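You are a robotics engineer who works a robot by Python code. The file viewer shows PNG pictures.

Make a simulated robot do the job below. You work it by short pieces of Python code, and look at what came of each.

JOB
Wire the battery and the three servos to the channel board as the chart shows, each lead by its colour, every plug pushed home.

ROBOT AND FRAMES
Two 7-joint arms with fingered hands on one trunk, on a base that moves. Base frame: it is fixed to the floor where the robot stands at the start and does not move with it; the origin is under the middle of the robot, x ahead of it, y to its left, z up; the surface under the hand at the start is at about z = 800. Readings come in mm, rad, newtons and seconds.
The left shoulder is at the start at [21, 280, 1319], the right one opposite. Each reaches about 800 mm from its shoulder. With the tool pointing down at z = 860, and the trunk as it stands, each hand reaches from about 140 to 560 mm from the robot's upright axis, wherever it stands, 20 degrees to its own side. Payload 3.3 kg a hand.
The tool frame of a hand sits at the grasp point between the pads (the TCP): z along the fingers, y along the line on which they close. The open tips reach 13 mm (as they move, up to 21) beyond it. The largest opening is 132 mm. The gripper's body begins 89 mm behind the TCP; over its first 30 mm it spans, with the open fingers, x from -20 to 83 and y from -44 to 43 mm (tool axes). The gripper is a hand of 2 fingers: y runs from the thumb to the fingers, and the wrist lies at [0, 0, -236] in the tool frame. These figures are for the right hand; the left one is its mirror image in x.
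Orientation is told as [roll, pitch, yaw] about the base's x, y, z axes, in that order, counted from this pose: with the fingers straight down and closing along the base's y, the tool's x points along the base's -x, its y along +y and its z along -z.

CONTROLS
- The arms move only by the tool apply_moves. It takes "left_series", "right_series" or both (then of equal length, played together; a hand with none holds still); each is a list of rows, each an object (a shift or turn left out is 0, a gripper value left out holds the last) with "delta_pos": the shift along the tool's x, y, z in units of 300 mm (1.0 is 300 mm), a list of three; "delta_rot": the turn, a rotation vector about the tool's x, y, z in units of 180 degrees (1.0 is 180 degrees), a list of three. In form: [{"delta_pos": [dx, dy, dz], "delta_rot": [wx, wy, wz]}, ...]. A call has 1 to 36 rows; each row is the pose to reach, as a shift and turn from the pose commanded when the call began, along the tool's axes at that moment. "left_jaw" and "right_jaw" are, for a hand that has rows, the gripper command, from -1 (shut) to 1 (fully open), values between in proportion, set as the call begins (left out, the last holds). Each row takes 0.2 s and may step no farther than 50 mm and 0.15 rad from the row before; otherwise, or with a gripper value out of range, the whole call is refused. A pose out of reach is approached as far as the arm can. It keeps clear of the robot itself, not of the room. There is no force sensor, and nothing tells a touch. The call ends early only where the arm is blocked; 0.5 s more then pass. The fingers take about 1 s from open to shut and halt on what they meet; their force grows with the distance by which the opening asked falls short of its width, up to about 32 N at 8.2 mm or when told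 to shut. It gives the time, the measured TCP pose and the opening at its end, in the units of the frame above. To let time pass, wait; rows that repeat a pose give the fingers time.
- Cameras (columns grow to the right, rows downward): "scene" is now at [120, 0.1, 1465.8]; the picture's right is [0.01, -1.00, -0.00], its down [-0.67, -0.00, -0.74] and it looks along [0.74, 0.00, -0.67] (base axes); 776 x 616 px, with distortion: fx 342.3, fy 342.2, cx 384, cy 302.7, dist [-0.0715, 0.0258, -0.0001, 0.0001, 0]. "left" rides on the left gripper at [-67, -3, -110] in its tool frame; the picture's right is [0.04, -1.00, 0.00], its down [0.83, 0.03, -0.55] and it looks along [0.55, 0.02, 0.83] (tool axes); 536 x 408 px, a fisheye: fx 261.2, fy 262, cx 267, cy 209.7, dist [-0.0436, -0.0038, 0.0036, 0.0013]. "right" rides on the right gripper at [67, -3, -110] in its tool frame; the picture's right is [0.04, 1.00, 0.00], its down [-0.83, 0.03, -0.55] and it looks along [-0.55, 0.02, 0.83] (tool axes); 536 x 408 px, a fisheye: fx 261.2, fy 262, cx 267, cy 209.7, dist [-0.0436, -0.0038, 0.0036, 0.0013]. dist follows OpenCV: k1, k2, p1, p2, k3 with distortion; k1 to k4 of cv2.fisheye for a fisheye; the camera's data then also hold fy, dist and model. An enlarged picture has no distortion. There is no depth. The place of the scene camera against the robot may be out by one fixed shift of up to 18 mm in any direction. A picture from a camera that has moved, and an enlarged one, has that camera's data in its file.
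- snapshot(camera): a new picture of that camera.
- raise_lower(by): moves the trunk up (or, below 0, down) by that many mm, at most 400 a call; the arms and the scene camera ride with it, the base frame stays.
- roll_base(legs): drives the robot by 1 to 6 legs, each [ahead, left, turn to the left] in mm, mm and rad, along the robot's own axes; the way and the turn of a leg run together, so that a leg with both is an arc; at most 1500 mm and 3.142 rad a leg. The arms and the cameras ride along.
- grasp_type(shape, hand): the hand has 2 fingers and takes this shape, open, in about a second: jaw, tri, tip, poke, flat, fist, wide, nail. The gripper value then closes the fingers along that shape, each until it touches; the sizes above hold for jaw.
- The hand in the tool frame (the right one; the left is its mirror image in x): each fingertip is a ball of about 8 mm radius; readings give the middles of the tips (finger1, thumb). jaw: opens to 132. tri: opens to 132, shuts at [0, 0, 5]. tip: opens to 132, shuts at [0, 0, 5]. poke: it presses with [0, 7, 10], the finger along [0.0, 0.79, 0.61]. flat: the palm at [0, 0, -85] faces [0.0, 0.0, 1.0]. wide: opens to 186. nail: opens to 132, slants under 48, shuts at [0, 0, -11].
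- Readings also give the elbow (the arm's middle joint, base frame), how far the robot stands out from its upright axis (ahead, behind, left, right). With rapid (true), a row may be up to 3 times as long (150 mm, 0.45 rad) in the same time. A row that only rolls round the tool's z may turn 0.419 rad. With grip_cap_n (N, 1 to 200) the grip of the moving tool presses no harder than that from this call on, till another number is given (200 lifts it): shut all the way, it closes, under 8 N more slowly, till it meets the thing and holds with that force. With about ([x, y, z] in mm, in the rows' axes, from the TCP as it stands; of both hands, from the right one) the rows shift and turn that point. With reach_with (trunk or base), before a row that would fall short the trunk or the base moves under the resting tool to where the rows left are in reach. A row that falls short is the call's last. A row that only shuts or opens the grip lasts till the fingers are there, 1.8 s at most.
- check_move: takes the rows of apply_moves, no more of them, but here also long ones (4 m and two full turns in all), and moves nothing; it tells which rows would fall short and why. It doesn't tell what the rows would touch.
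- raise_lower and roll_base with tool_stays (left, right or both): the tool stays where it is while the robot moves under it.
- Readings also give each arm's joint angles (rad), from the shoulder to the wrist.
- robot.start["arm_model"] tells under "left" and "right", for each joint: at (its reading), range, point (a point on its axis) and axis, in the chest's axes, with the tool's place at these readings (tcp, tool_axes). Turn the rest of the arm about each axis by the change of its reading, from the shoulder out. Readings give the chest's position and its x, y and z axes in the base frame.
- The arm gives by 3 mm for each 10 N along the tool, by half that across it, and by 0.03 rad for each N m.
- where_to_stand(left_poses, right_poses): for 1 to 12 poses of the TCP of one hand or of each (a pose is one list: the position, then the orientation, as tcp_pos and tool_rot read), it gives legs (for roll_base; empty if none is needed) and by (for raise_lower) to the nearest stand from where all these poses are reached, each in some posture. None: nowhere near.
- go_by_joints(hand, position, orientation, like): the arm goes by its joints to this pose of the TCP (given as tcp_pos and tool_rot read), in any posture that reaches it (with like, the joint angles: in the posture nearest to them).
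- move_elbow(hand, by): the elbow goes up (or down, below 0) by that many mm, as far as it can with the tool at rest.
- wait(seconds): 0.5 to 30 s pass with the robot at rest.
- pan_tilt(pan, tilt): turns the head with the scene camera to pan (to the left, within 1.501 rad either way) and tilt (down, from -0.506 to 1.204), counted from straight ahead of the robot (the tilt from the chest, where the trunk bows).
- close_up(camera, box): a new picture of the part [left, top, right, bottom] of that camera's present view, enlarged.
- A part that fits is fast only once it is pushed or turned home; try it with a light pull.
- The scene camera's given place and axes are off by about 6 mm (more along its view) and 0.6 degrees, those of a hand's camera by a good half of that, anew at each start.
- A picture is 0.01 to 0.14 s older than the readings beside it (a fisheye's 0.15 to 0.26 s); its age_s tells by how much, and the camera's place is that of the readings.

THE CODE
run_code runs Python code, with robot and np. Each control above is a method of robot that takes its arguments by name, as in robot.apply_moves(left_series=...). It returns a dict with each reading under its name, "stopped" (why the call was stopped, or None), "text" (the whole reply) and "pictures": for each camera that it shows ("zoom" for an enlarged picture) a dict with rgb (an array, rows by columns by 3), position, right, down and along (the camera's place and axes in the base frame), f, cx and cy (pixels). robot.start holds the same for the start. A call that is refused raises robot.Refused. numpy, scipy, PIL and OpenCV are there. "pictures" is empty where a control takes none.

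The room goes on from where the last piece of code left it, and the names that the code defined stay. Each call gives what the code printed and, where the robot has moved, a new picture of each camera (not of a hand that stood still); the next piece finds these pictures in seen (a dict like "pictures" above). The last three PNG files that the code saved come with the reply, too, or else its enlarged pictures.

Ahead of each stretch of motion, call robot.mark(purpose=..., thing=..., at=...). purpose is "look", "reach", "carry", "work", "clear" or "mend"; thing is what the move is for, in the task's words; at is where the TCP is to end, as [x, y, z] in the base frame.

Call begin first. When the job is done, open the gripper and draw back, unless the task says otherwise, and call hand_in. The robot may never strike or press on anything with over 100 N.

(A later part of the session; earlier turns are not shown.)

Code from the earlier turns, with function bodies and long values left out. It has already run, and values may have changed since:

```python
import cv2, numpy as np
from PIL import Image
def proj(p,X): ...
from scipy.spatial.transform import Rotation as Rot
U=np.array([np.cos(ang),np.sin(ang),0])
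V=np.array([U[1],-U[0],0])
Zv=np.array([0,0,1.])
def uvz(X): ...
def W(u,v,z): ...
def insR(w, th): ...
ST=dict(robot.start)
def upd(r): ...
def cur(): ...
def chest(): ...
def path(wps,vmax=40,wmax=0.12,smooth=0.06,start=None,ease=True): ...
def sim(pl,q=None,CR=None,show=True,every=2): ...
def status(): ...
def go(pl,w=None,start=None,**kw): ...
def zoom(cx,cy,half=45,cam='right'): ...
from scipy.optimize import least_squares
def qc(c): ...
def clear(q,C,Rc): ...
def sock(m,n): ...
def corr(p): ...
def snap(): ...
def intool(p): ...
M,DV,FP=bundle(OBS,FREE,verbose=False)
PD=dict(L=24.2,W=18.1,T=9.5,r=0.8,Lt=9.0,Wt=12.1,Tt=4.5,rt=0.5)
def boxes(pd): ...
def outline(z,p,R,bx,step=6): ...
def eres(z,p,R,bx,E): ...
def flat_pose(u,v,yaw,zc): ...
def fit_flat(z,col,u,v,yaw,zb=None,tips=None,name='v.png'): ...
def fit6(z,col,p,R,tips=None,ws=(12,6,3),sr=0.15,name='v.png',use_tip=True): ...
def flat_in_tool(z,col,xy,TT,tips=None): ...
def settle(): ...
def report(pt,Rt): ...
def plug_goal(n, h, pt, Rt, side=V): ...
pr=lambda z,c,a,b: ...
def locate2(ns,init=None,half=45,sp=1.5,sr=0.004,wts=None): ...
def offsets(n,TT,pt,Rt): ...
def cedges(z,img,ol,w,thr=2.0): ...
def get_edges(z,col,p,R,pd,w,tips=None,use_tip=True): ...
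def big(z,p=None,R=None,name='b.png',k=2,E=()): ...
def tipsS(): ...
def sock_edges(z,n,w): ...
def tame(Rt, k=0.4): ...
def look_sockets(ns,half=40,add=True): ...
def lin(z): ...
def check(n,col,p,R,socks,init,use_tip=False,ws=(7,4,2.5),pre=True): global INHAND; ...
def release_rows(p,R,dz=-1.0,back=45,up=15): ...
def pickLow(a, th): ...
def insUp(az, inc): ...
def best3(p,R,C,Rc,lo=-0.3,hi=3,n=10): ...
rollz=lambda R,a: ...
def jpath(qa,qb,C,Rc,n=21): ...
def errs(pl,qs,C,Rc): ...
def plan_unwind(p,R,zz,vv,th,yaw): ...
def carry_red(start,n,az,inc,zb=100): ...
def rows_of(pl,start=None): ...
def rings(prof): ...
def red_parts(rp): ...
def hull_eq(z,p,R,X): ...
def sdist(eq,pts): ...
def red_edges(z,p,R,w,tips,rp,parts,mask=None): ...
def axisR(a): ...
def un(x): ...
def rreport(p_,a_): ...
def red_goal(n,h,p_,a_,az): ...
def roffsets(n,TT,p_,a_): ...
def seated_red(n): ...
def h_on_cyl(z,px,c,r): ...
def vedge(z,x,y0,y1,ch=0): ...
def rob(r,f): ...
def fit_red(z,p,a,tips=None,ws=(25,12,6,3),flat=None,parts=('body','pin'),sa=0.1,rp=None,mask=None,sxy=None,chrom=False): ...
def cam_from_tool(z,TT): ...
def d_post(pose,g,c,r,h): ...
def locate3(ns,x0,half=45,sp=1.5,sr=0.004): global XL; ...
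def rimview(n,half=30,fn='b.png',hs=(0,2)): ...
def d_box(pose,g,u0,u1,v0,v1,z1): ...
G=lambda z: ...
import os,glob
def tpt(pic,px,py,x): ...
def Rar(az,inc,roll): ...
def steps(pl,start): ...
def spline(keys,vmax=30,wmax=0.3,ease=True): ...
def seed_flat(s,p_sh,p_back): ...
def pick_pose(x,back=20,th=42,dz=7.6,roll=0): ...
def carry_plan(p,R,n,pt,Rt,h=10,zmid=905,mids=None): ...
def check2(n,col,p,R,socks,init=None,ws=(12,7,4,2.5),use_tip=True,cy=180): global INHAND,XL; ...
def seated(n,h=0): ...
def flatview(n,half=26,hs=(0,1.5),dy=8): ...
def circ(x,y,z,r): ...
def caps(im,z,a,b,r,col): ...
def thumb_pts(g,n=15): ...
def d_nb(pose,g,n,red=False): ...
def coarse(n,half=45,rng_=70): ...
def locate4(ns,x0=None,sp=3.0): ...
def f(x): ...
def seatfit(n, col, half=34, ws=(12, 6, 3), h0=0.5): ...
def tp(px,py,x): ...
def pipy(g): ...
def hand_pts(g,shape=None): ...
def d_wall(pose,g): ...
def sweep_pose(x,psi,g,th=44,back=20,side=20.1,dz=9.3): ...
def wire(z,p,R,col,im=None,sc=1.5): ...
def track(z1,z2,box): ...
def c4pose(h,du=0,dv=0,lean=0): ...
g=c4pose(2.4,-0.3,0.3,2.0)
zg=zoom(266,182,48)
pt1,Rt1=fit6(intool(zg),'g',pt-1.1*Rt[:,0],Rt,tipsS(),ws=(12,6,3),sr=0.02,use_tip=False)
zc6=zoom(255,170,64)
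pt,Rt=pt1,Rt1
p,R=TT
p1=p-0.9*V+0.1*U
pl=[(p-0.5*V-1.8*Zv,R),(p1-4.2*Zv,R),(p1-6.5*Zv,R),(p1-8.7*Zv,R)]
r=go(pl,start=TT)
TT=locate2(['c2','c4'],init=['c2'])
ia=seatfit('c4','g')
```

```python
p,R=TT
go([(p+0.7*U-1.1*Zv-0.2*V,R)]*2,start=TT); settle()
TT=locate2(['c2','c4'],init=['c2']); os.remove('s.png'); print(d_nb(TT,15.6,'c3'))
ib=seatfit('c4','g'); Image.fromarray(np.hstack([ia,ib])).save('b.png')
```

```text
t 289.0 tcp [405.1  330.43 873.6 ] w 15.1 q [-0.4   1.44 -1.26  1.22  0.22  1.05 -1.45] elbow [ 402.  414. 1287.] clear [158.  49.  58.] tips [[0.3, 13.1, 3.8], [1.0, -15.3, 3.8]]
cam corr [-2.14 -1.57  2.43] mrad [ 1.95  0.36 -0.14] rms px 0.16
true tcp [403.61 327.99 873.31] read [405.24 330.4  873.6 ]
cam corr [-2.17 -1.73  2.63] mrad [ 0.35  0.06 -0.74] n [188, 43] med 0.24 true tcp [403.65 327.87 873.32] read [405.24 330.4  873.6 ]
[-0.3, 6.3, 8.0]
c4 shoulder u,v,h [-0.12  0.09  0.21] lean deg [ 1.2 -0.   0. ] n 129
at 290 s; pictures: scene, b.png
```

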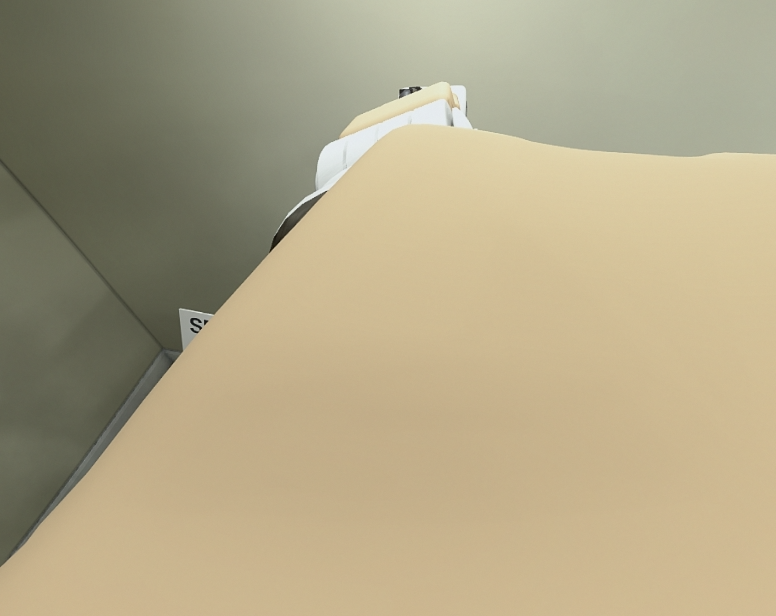

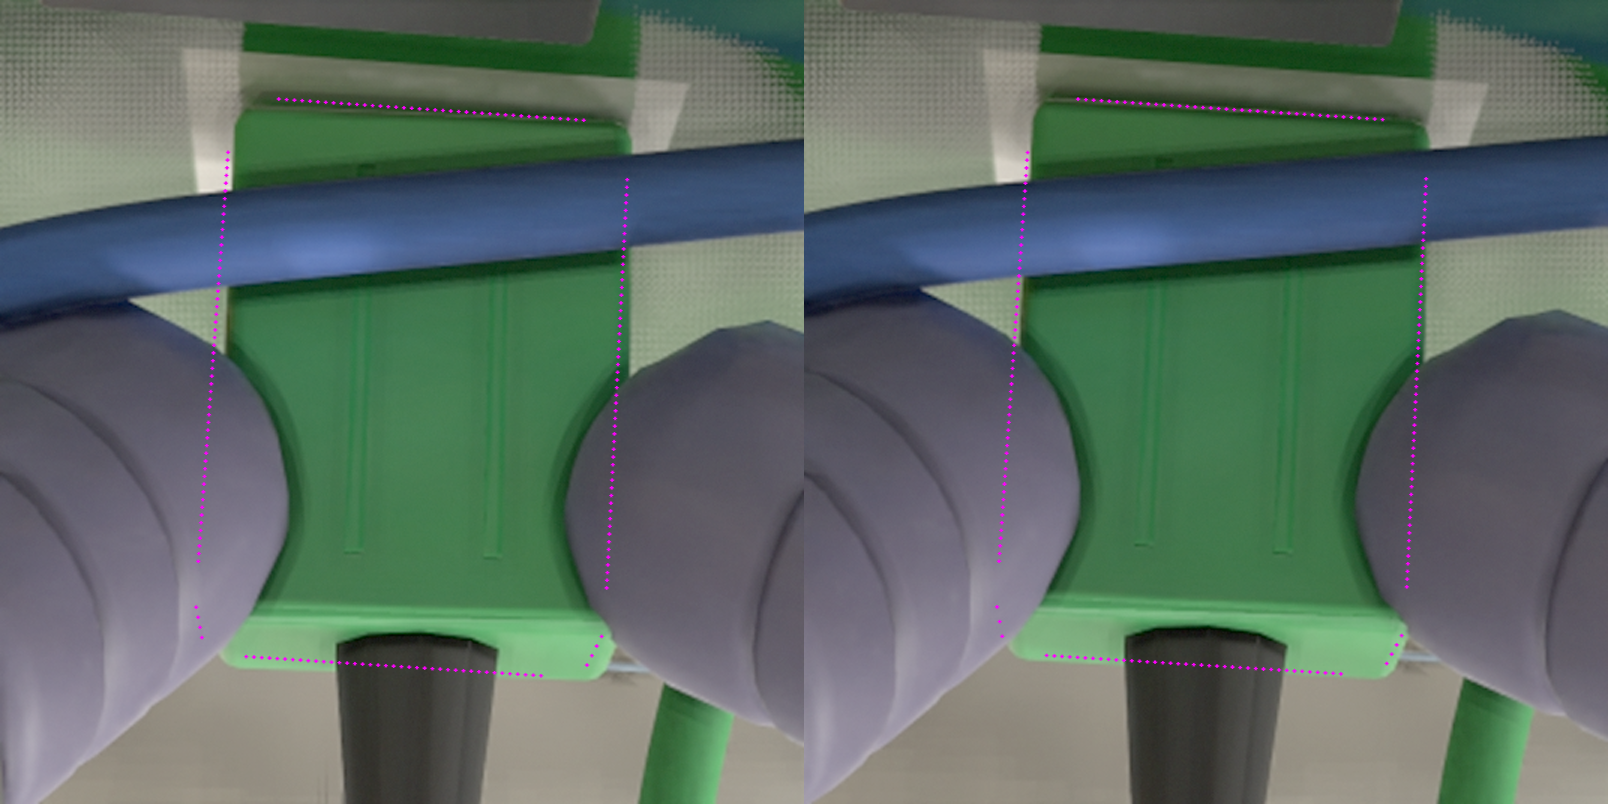

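```python
p,R=TT
robot.mark(purpose='work',thing='light pull on the green plug in channel 4',at=[float(x) for x in p+2*Zv])
go([(p+3*Zv-0.2*U,R),(p+6.4*Zv-0.4*U+0.6*V,R)],start=TT); settle()
TT=locate2(['c2','c4'],init=['c2']); os.remove('s.png'); print(d_nb(TT,15.6,'c3'))
ic=seatfit('c4','g'); Image.fromarray(np.hstack([ib,ic])).save('b.png')
```

```text
t 290.4 tcp [404.98 329.88 875.3 ] w 14.7 q [-0.41  1.46 -1.26  1.25  0.24  1.03 -1.44] elbow [ 405.  415. 1291.] clear [161.  49.  61.] tips [[-0.1, 13.9, 4.7], [1.0, -15.3, 3.8]]
cam corr [-3.66 -1.78  3.25] mrad [ 2.69  0.88 -0.43] rms px 0.14
true tcp [402.96 327.22 875.77] read [405.07 330.29 875.7 ]
cam corr [-3.44 -1.79  3.33] mrad [1.87 0.23 0.84] n [199, 48] med 0.26 true tcp [403.02 327.24 875.71] read [405.07 330.29 875.7 ]
[0.0, 6.5, 8.2]
c4 shoulder u,v,h [-0.26 -0.16  0.3 ] lean deg [ 2.2 -0.6  1.2] n 150
at 291 s; pictures: scene, b.png
```

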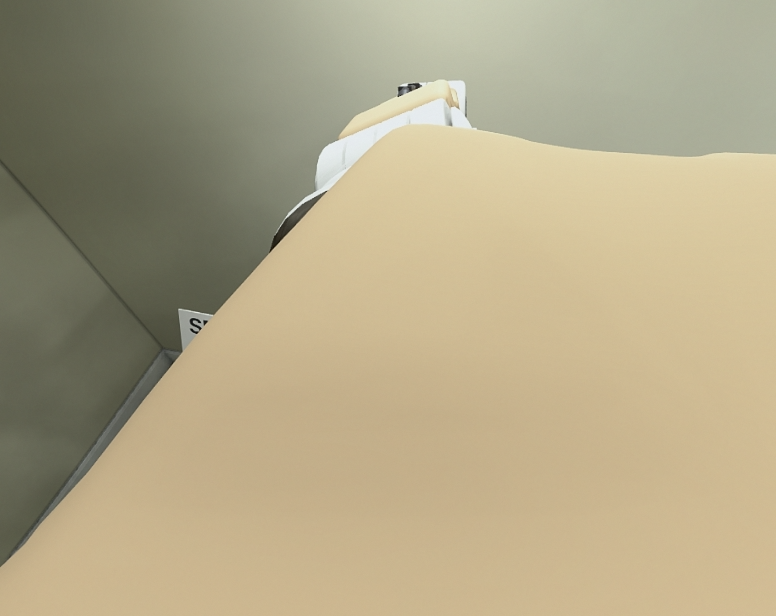

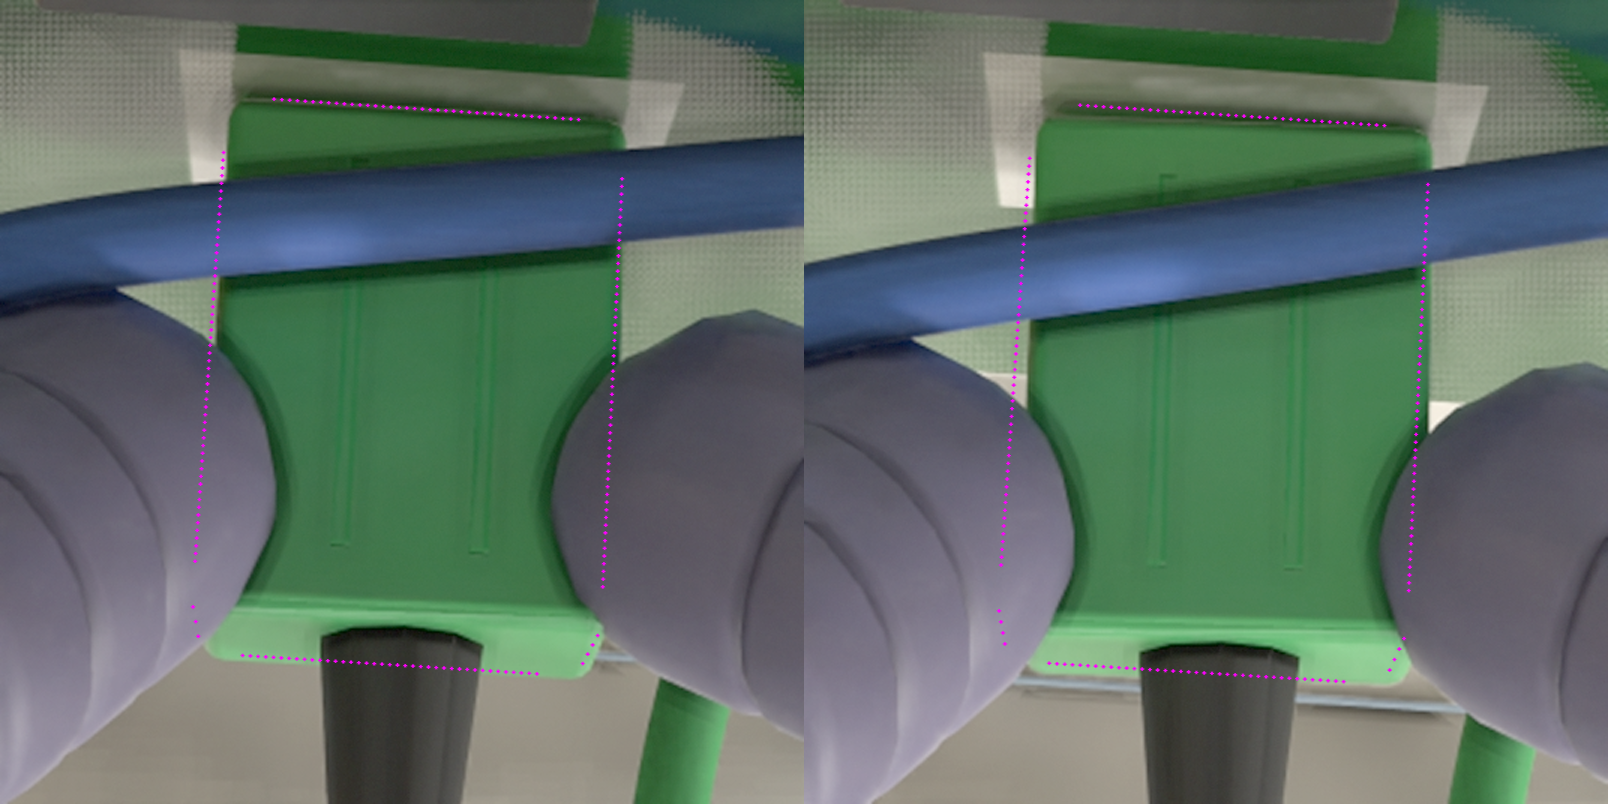

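```python
p,R=TT; INHAND=None
rel=[(p+0.6*V-0.5*U,R),(p+3*V+1.5*Zv-0.9*U,R),(p+5.5*V+6*Zv-0.9*U,R),(p+7*V+14*Zv-0.9*U,R),(p+9*V+24*Zv-U,R),(p+12*V+33*Zv-U,R)]
print([d_nb(x,17.7,'c3')[0] for x in rel])
R2=insR(V,36)
out=path([(W(402,372,918),R2)],vmax=16,wmax=0.08,start=rel[-1],ease=False)
C,Rc=chest(); qs=sim(rel+out,show=False); print(min(clear(q,C,Rc)[1] for q in qs),qs[-1])
c=robot.check_move(right_series=rows_of(rel+out,TT)); assert 'every row' in c['text'],c['text']
robot.mark(purpose='clear',thing='green plug in channel 4',at=[float(x) for x in out[-1][0]])
r=go(rel+out,w=18.6,start=TT,grip_cap_n=4); print(r['stopped']); settle()
Image.fromarray(snap()['rgb']).resize((1072,816)).save('f.png')
TT=locate2(['c2','c4','c3','c1'],init=['c2']); XL=list(DV.values())[-1].copy(); os.remove('s.png')
ims=[seatfit(n,col,half=26) for n,col in (('c1','b'),('c3','y'),('c4','g'))]
Image.fromarray(np.hstack([cv2.resize(x,(600,600)) for x in ims])).save('b.png')
```

```text
[-1.1, 0.6, 2.5, 7.2, 15.9, 24.9]
40.76468290253865 [-0.53  1.71 -1.31  1.48  0.43  0.83 -1.31]
t 293.6 tcp [400.92 375.05 917.8 ] w 18.3 q [-0.56  1.7  -1.31  1.44  0.47  0.85 -1.3 ] elbow [ 431.  416. 1358.] clear [177.  37. 127.] tips [[0.2, 17.8, 4.8], [0.0, -18.1, 4.2]]
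None
cam corr [-1.87 -1.74  2.83] mrad [ 0.16  1.98 -1.63] rms px 0.1
true tcp [401.5  372.73 918.05] read [401.03 374.89 917.8 ]
cam corr [-2.   -2.04  3.12] mrad [-1.27  1.17 -2.44] n [160, 75, 73, 60] med 0.14 true tcp [401.46 372.51 918.15] read [401.03 374.89 917.8 ]
c1 shoulder u,v,h [-0.76  1.2   0.31] lean deg [-1.8  0.6  0.4] n 176
c3 shoulder u,v,h [ 0.5  -1.12  0.09] lean deg [3.6 3.  0.4] n 171
c4 shoulder u,v,h [ 0.21 -0.6   0.02] lean deg [ 0.1  2.3 -1. ] n 166
at 294 s; pictures: scene, right, f.png, b.png
```

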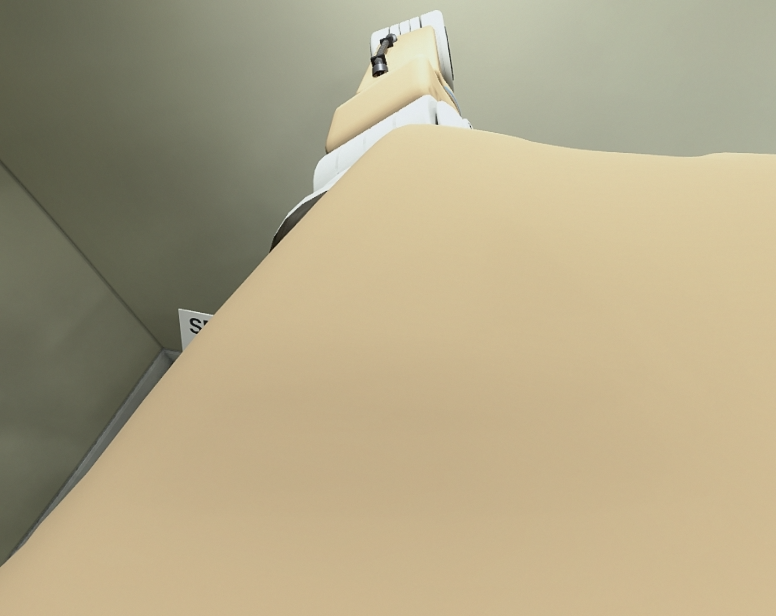

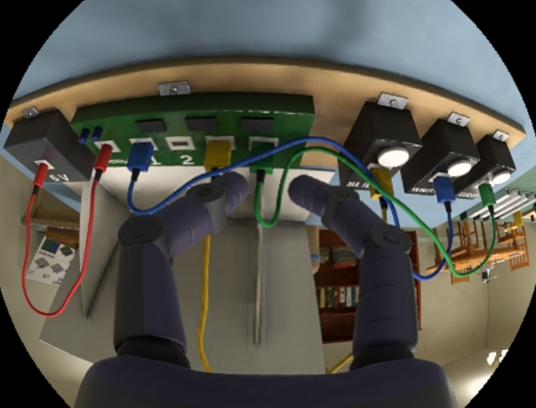

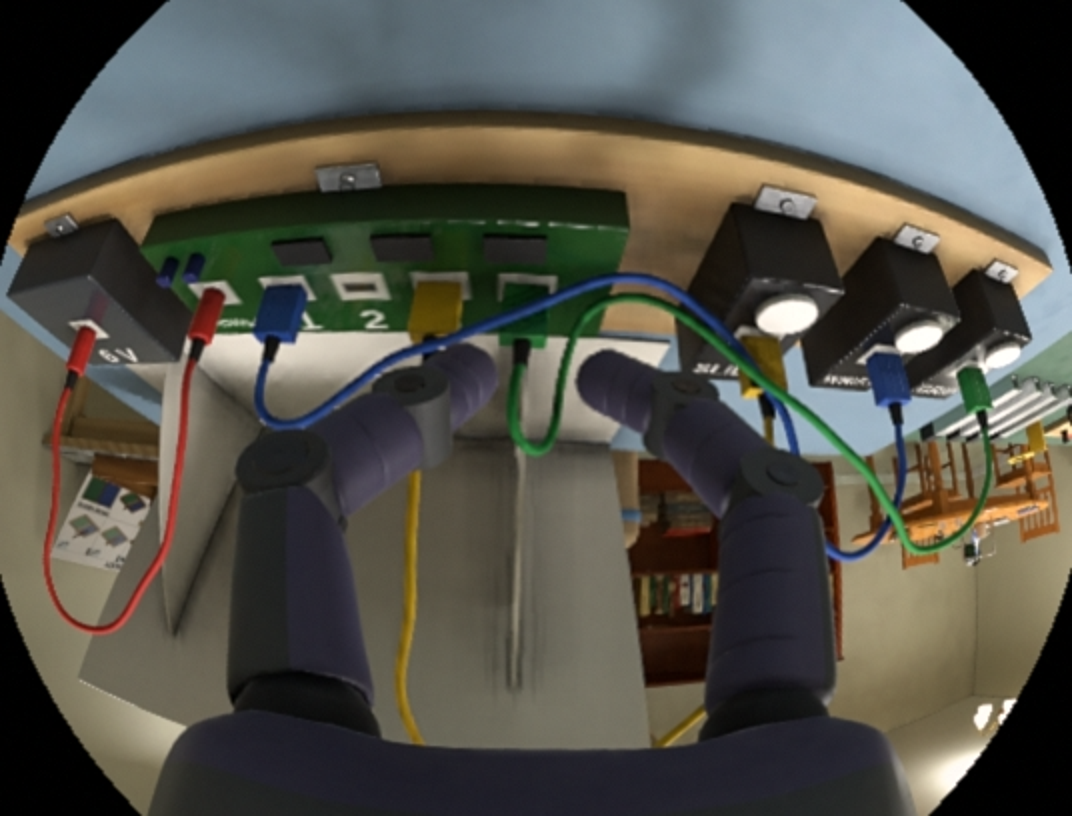

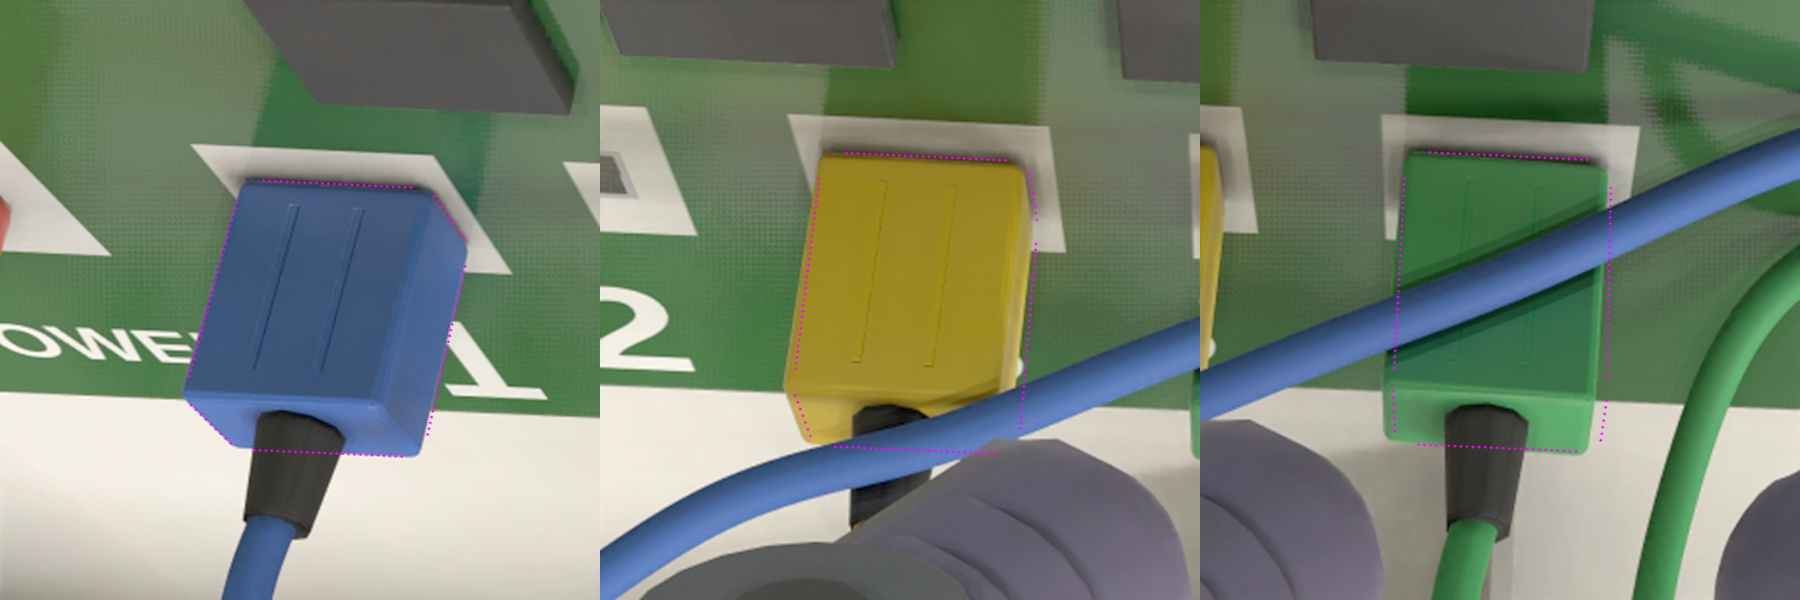

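```python
s=corr(snap()); ims=[]
for n in ('bat','pw','sl','wr','gr'):
    px=proj(s,sock(M,n)[0]+9*Zv)[0]; ims.append(cv2.resize(G(zoom(px[0],px[1],20)),(536,536)))
ims.append(np.zeros_like(ims[0]))
Image.fromarray(np.vstack([np.hstack(ims[:3]),np.hstack(ims[3:])])).save('b.png')
nm=['Z1','Z2','Z3','Z4','Z5','ZL','ZB','ZA','ZC','ZD']
T5=[cv2.putText(cv2.resize(globals()[k]['rgb'],(360,300)).copy(),k,(5,20),0,0.7,(255,0,0),2) for k in nm]
Image.fromarray(np.vstack([np.hstack(T5[:5]),np.hstack(T5[5:])])).save('v.png')
```

```text
at 294 s; pictures: b.png, v.png
```

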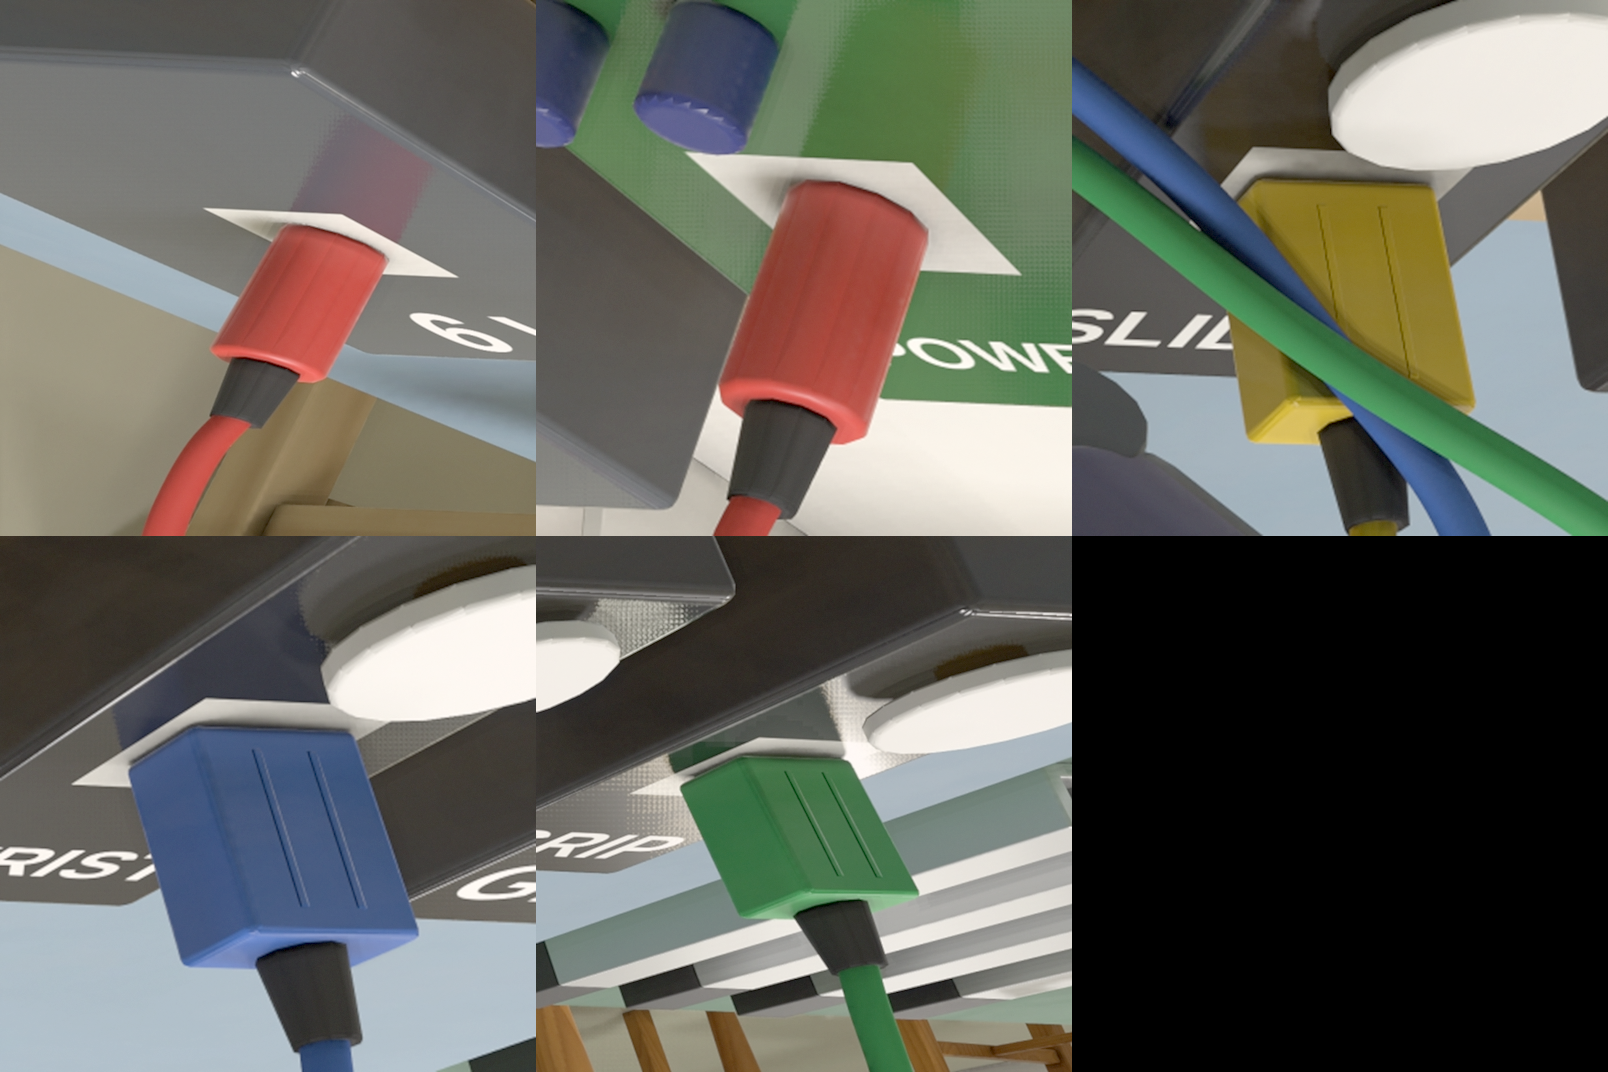

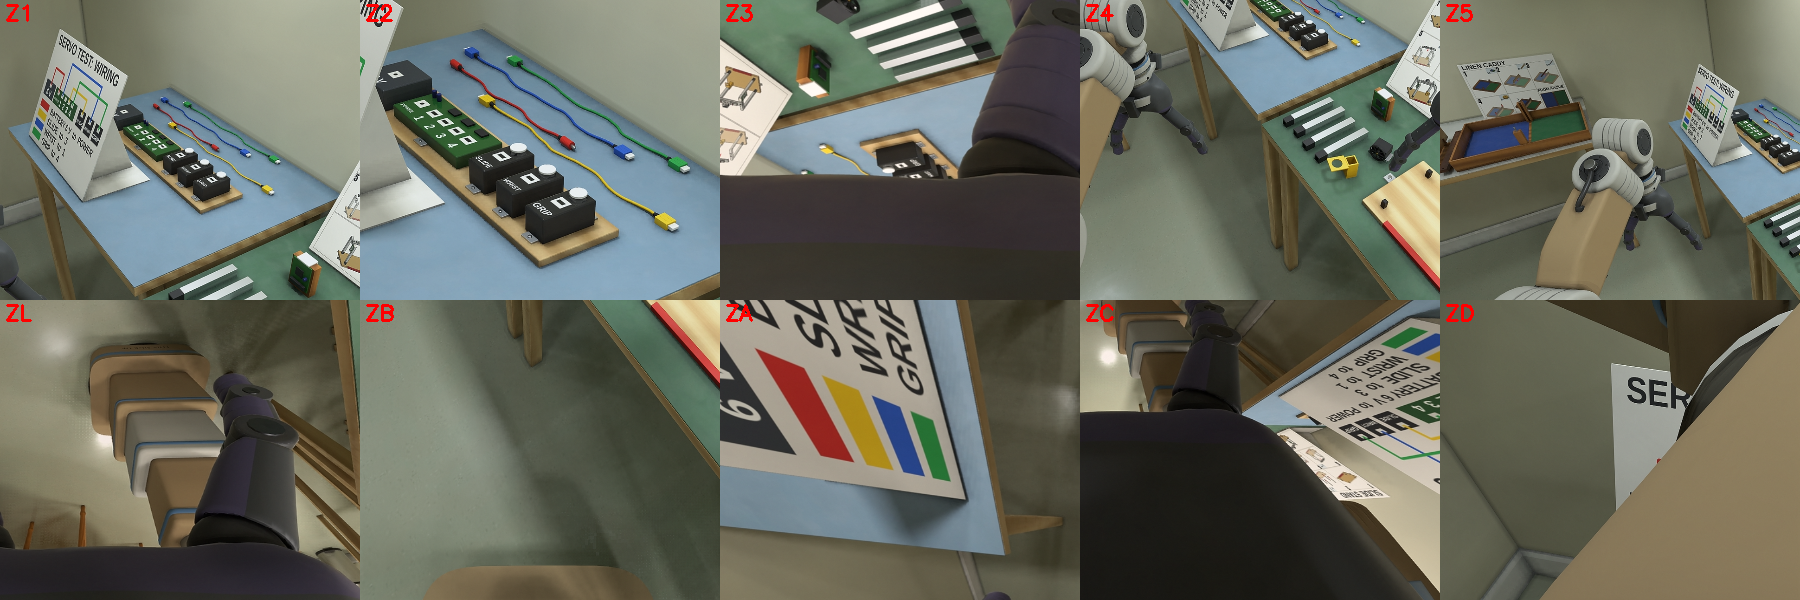

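```python
ims=[]; X0=XL.copy()
for n,col in (('sl','y'),('wr','b'),('gr','g')):
    TTn=locate3([n],X0,half=24,sp=1.5); ims.append(seatfit(n,col,half=20))
os.remove('s.png'); Image.fromarray(np.hstack([cv2.resize(x,(600,600)) for x in ims])).save('b.png')
```

```text
cam corr [-1.92 -1.95  3.22] mrad [-1.83  1.09 -3.04] n [48] med 0.11 true tcp [401.61 372.63 918.18] read [401.03 374.89 917.8 ]
sl shoulder u,v,h [-0.23 -0.18  0.16] lean deg [ 0.8 -0.2 -0. ] n 163
cam corr [-1.91 -1.95  3.3 ] mrad [-1.18  0.22 -3.62] n [78] med 0.15 true tcp [401.74 372.62 918.27] read [401.03 374.89 917.8 ]
wr shoulder u,v,h [2.86 3.13 1.4 ] lean deg [ 0.8 -0.6 -1.6] n 193
cam corr [-1.12 -1.69  3.1 ] mrad [-2.24  1.69 -3.54] n [67] med 0.13 true tcp [402.43 372.89 918.07] read [401.03 374.89 917.8 ]
gr shoulder u,v,h [7.19 5.45 2.63] lean deg [ 2.4 -0.4 -1.1] n 139
at 294 s; pictures: b.png
```

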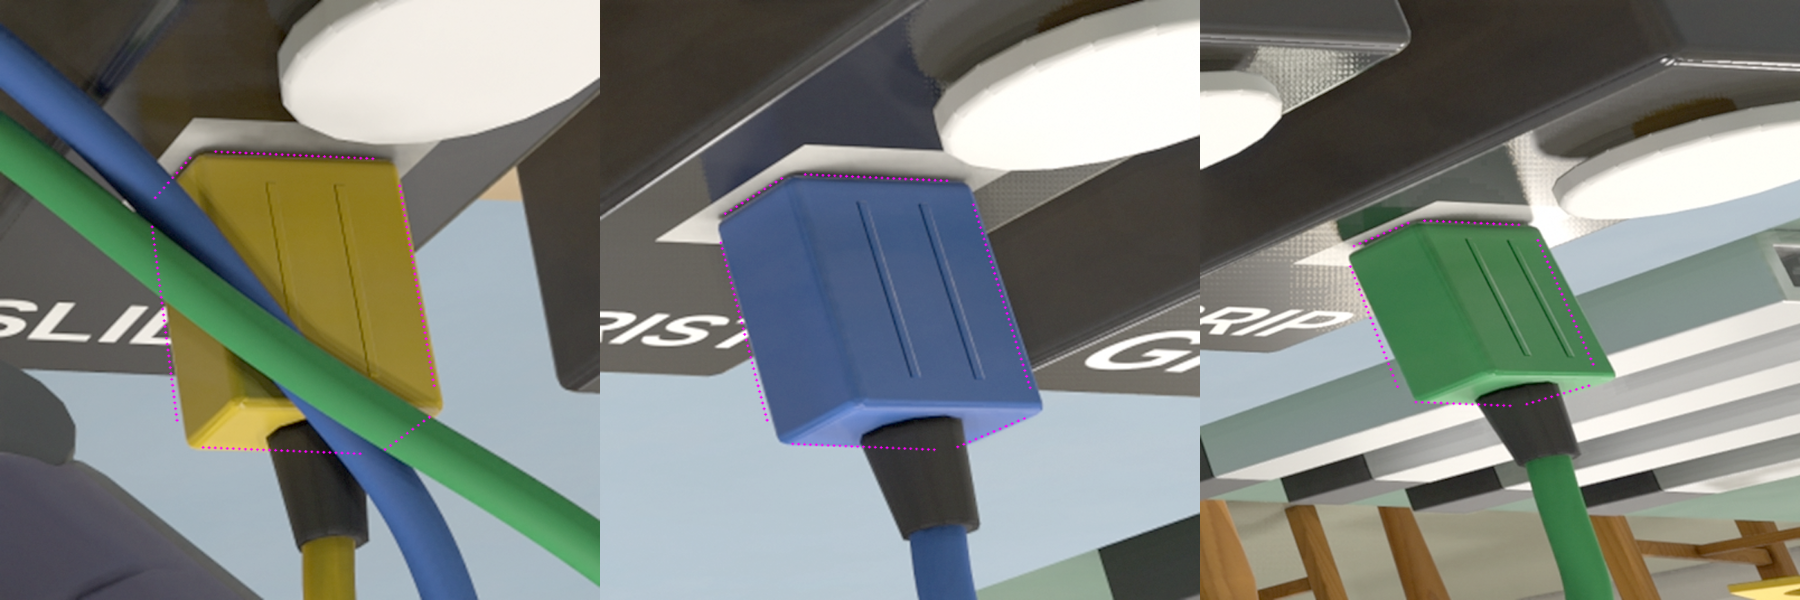

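```python
def seatfit2(n,col,half=20,ws=(10,6,3)):
    c=sock(M,n)[0]; px=proj(corr(snap()),c+10*Zv)[0]; z=corr(zoom(px[0],px[1],half)); p0,R0_=seated(n); B=boxes(PD)['body']
    def po(x): return p0+x[0]*U+x[1]*V+x[2]*Zv,Rot.from_rotvec(x[3]*U+x[4]*V+x[5]*Zv).as_matrix()@R0_
    x=np.zeros(6)
    for w in ws:
        Eb,_=get_edges(z,col,*po(x),PD,w,None,False)
        s=least_squares(lambda x:np.r_[rob(eres(z,*po(x),B,Eb),1.5)/np.sqrt(len(Eb)/12),x[:2]/0.25,x[3:]/0.06],x,x_scale='jac'); x=s.x
    p,R=po(x); a=-R[:,0]
    cor=[(p+R@np.array([0,y,t_])-p0)[2] for y in(-8.3,8.3) for t_ in(-4.3,4.3)]
    print(n,'shoulder',x[:3].round(2),'top leans u,v deg',np.degrees([a@U,a@V]).round(1),'yaw',np.degrees(x[5]).round(1),'corner gaps',np.round(cor,2))
    im=cv2.resize(G(z),None,fx=1.5,fy=1.5,interpolation=cv2.INTER_CUBIC)
    for o in outline(z,p,R,B,6): cv2.circle(im,tuple((((np.array(o[2])+0.5)*1.5-0.5)*16).round().astype(int)),16,(255,0,255),-1,cv2.LINE_AA,4)
    for q in proj(z,sock(M,n)[1]): cv2.circle(im,tuple((((q+0.5)*1.5-0.5)*16).round().astype(int)),40,(0,255,255),-1,cv2.LINE_AA,4)
    return im
ims=[]
for n,col in (('wr','b'),('gr','g')):
    locate3([n],X0,half=20,sp=3); ims.append(seatfit2(n,col,half=16))
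os.remove('s.png'); Image.fromarray(np.hstack(ims)).save('b.png')
```

```text
cam corr [-1.73 -1.94  3.51] mrad [-1.49 -0.3  -3.22] n [96] med 0.14 true tcp [401.88 372.66 918.41] read [401.03 374.89 917.8 ]
wr shoulder [-0.    0.15 -0.24] top leans u,v deg [-0.   1.2] yaw 1.3 corner gaps [-0.16 -0.34 -0.14 -0.32]
cam corr [-0.92 -1.63  3.4 ] mrad [-2.39  1.05 -3.19] n [83] med 0.13 true tcp [402.61 372.97 918.31] read [401.03 374.89 917.8 ]
gr shoulder [-0.12  0.25  0.52] top leans u,v deg [0.3 3.3] yaw 2.5 corner gaps [0.79 0.3  0.73 0.24]
at 294 s; pictures: b.png
```

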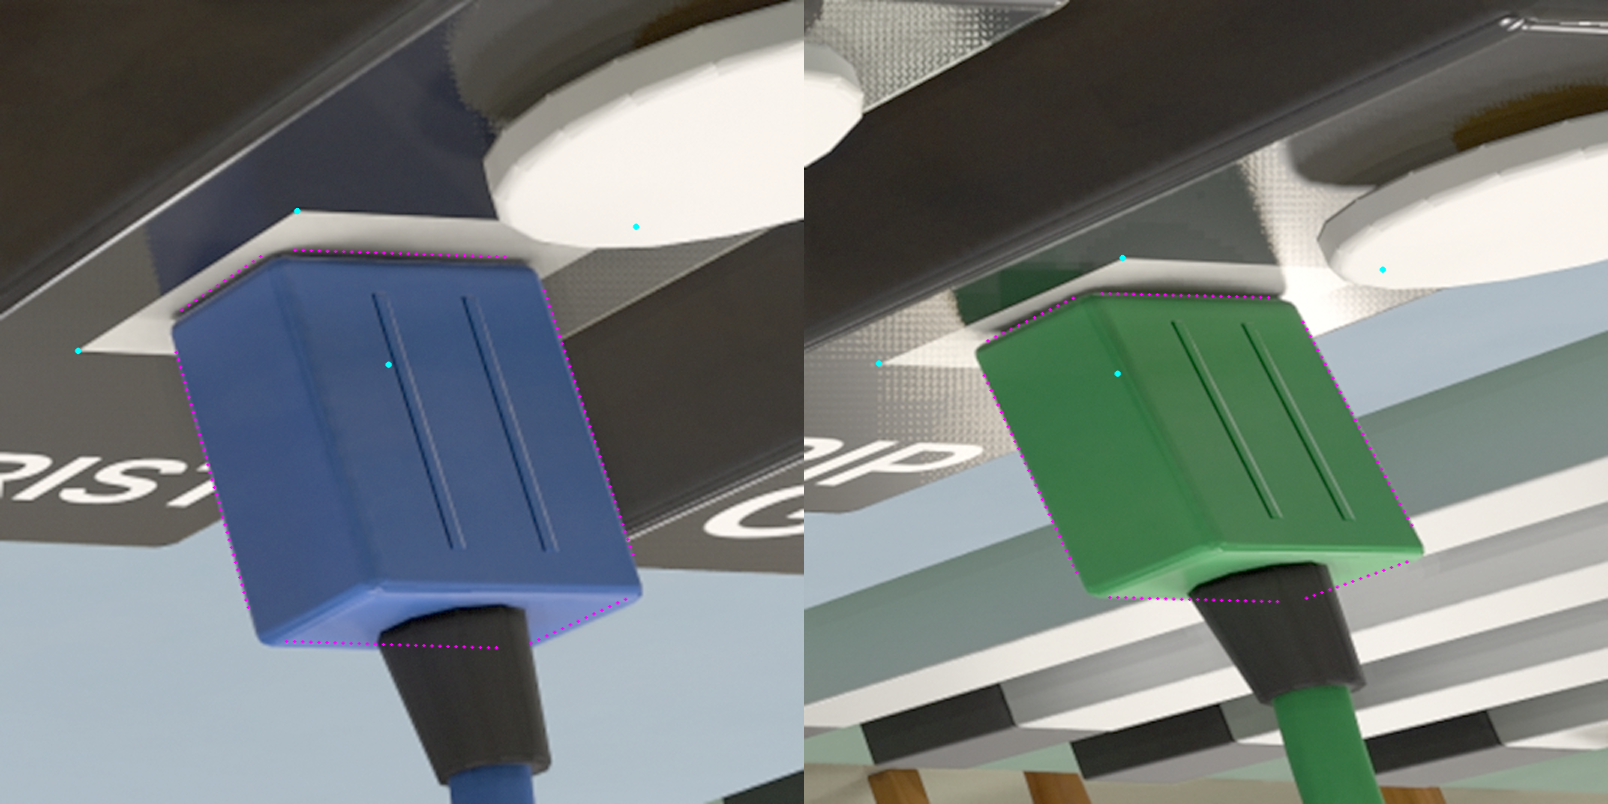

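```python
gF=(W(398,440,945),insR(V,17))
pl=path([gF],vmax=18,wmax=0.08)
C,Rc=chest(); qs=sim(pl,show=False); print(errs(pl,qs,C,Rc).max(),np.min([clear(q,C,Rc) for q in qs],0),qs[-1],min(d_wall(x,75) for x in pl))
print('open hand over the leads: nearest v',min((uvz(x[0]+hand_pts(75)[:,:3]@x[1].T)[:,1]-hand_pts(75)[:,3]).min() for x in [cur()]+pl))
c=robot.check_move(right_series=rows_of(pl)); assert 'every row' in c['text'],c['text']
robot.mark(purpose='clear',thing='draw back from the wired board',at=[float(x) for x in gF[0]])
r=go(pl,w=132,grip_cap_n=200); print(r['stopped']); settle(); status()
s=snap(); Image.fromarray(s['rgb']).resize((1072,816)).save('f.png')
print(uvz(np.array(ST['left_tcp_pos'])),ST['left_width'])
```

```text
0.14194194907750232 [177.57  38.09 129.59] [-0.58  1.91 -1.43  1.65  0.54  0.5  -1.31] 49.7
open hand over the leads: nearest v 363.0008489362593
t 295.9 tcp [398.25 441.05 944.6 ] w 131.0 q [-0.58  1.91 -1.46  1.65  0.56  0.49 -1.31] elbow [ 463.  410. 1410.] clear [182.  44. 190.] tips [[0.1, 74.1, 5.0], [0.4, -74.2, 3.7]]
None
t 296.4 tcp [398.22 440.91 944.7 ] w 131.0 q [-0.58  1.91 -1.46  1.65  0.56  0.49 -1.31] elbow [ 463.  410. 1410.] clear [182.  44. 190.] tips [[0.1, 74.1, 5.0], [0.4, -74.2, 3.7]]
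[ 848.59 -426.67 1035.  ] 132.0
at 296 s; pictures: scene, right, f.png
```

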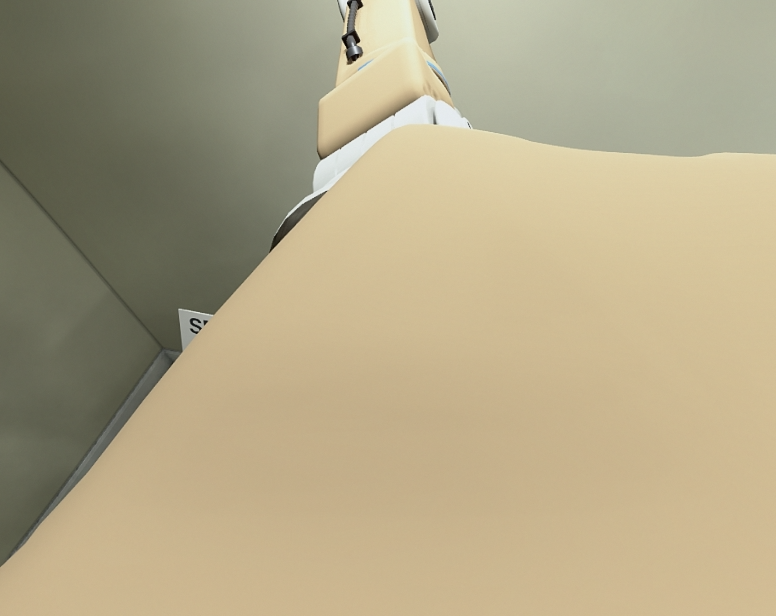

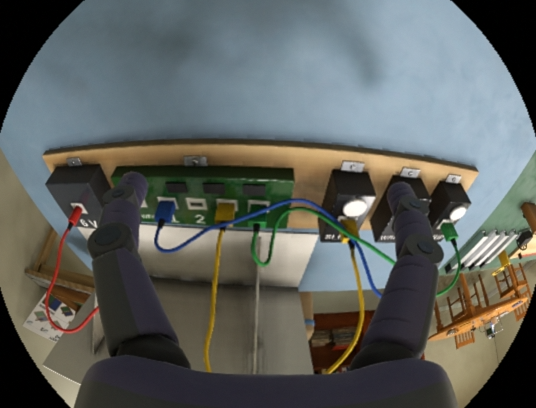

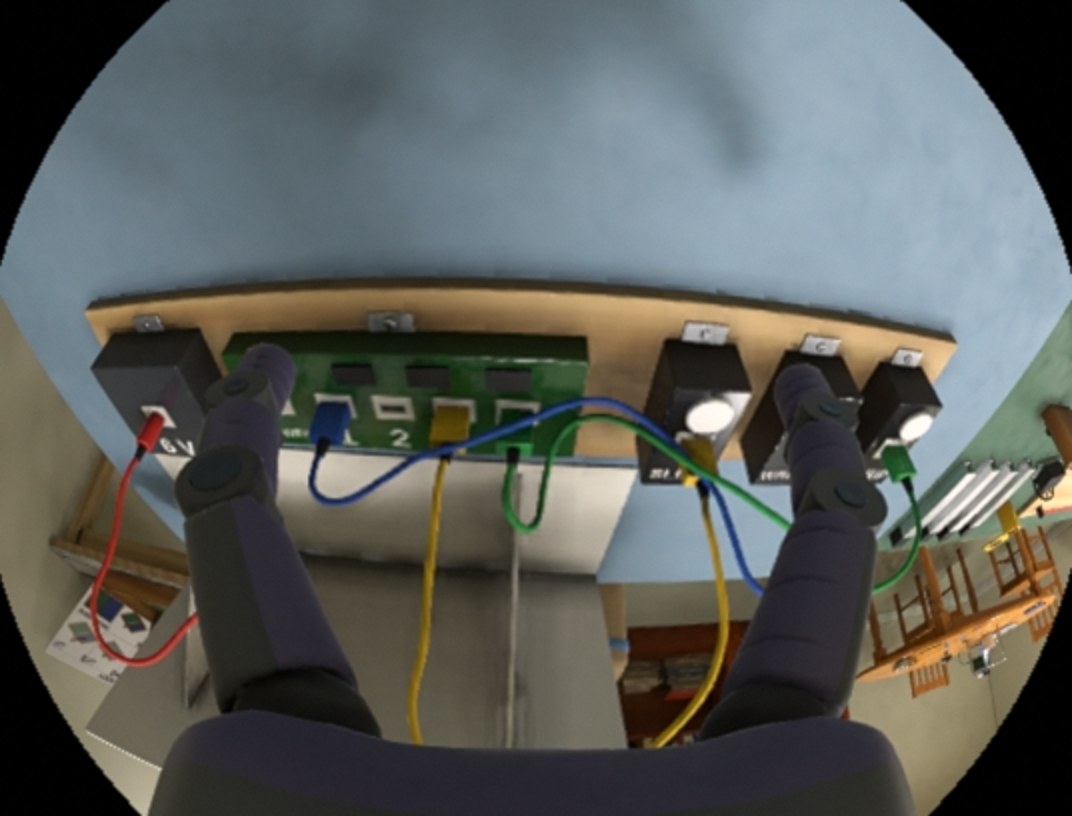

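```python
B4=[(449,230),(258,213),(225,213),(165,212)]
za_=[zoom(x,y,16) for x,y in B4]
upd(robot.wait(seconds=5))
zb2=[zoom(x,y,16) for x,y in B4]
for a,b_ in zip(za_,zb2): print(track(a,b_,(170,170,370,370)))
Image.fromarray(np.vstack([np.hstack([cv2.resize(G(z),(420,420)) for z in row]) for row in (za_,zb2)])).save('b.png')
```

```text
(0, 0, 1.0)
(-1, 0, 1.0)
(-1, 0, 1.0)
(-1, 0, 1.0)
at 301 s; pictures: scene, b.png
```

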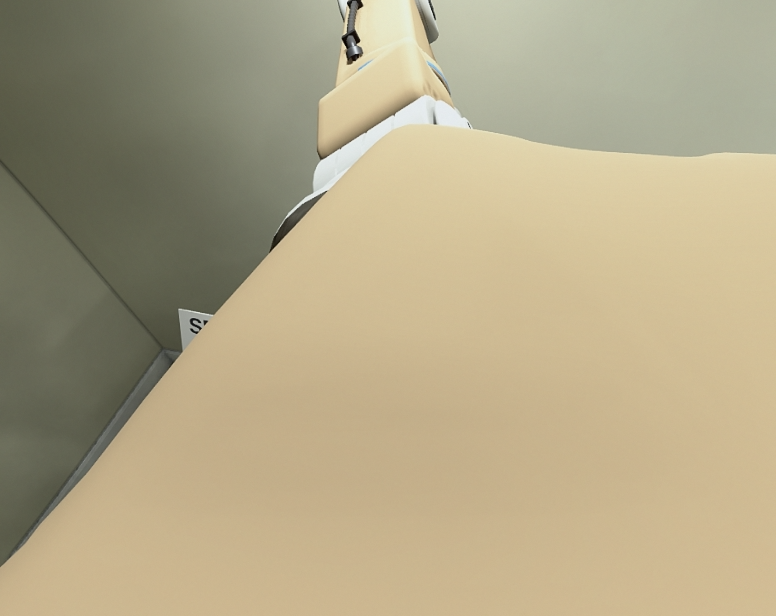

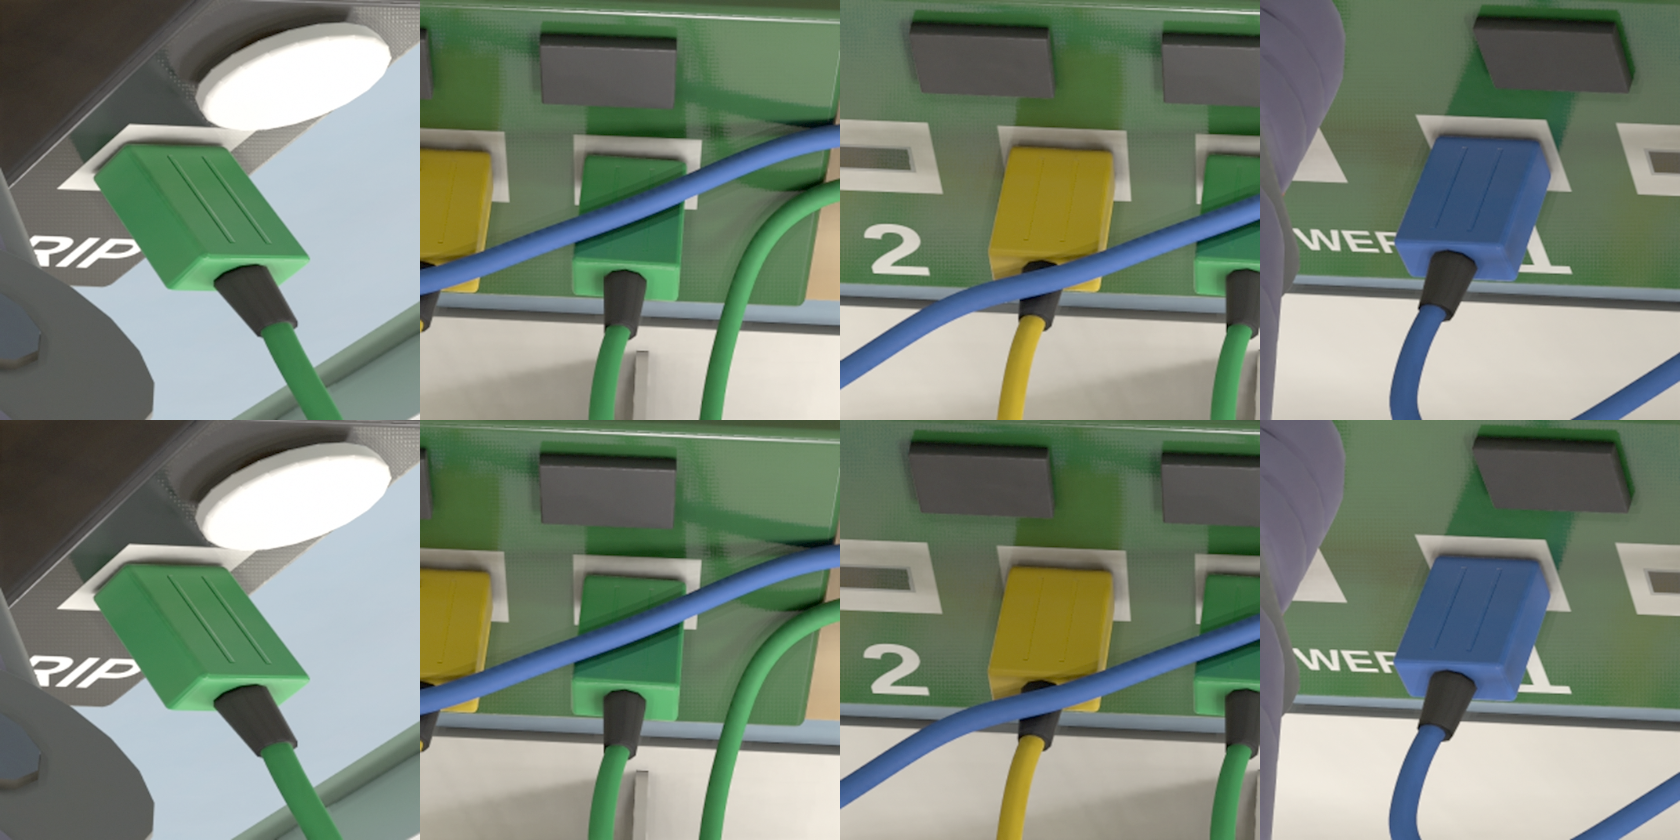

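Request:
hand_in()

```text
Handed in.
```

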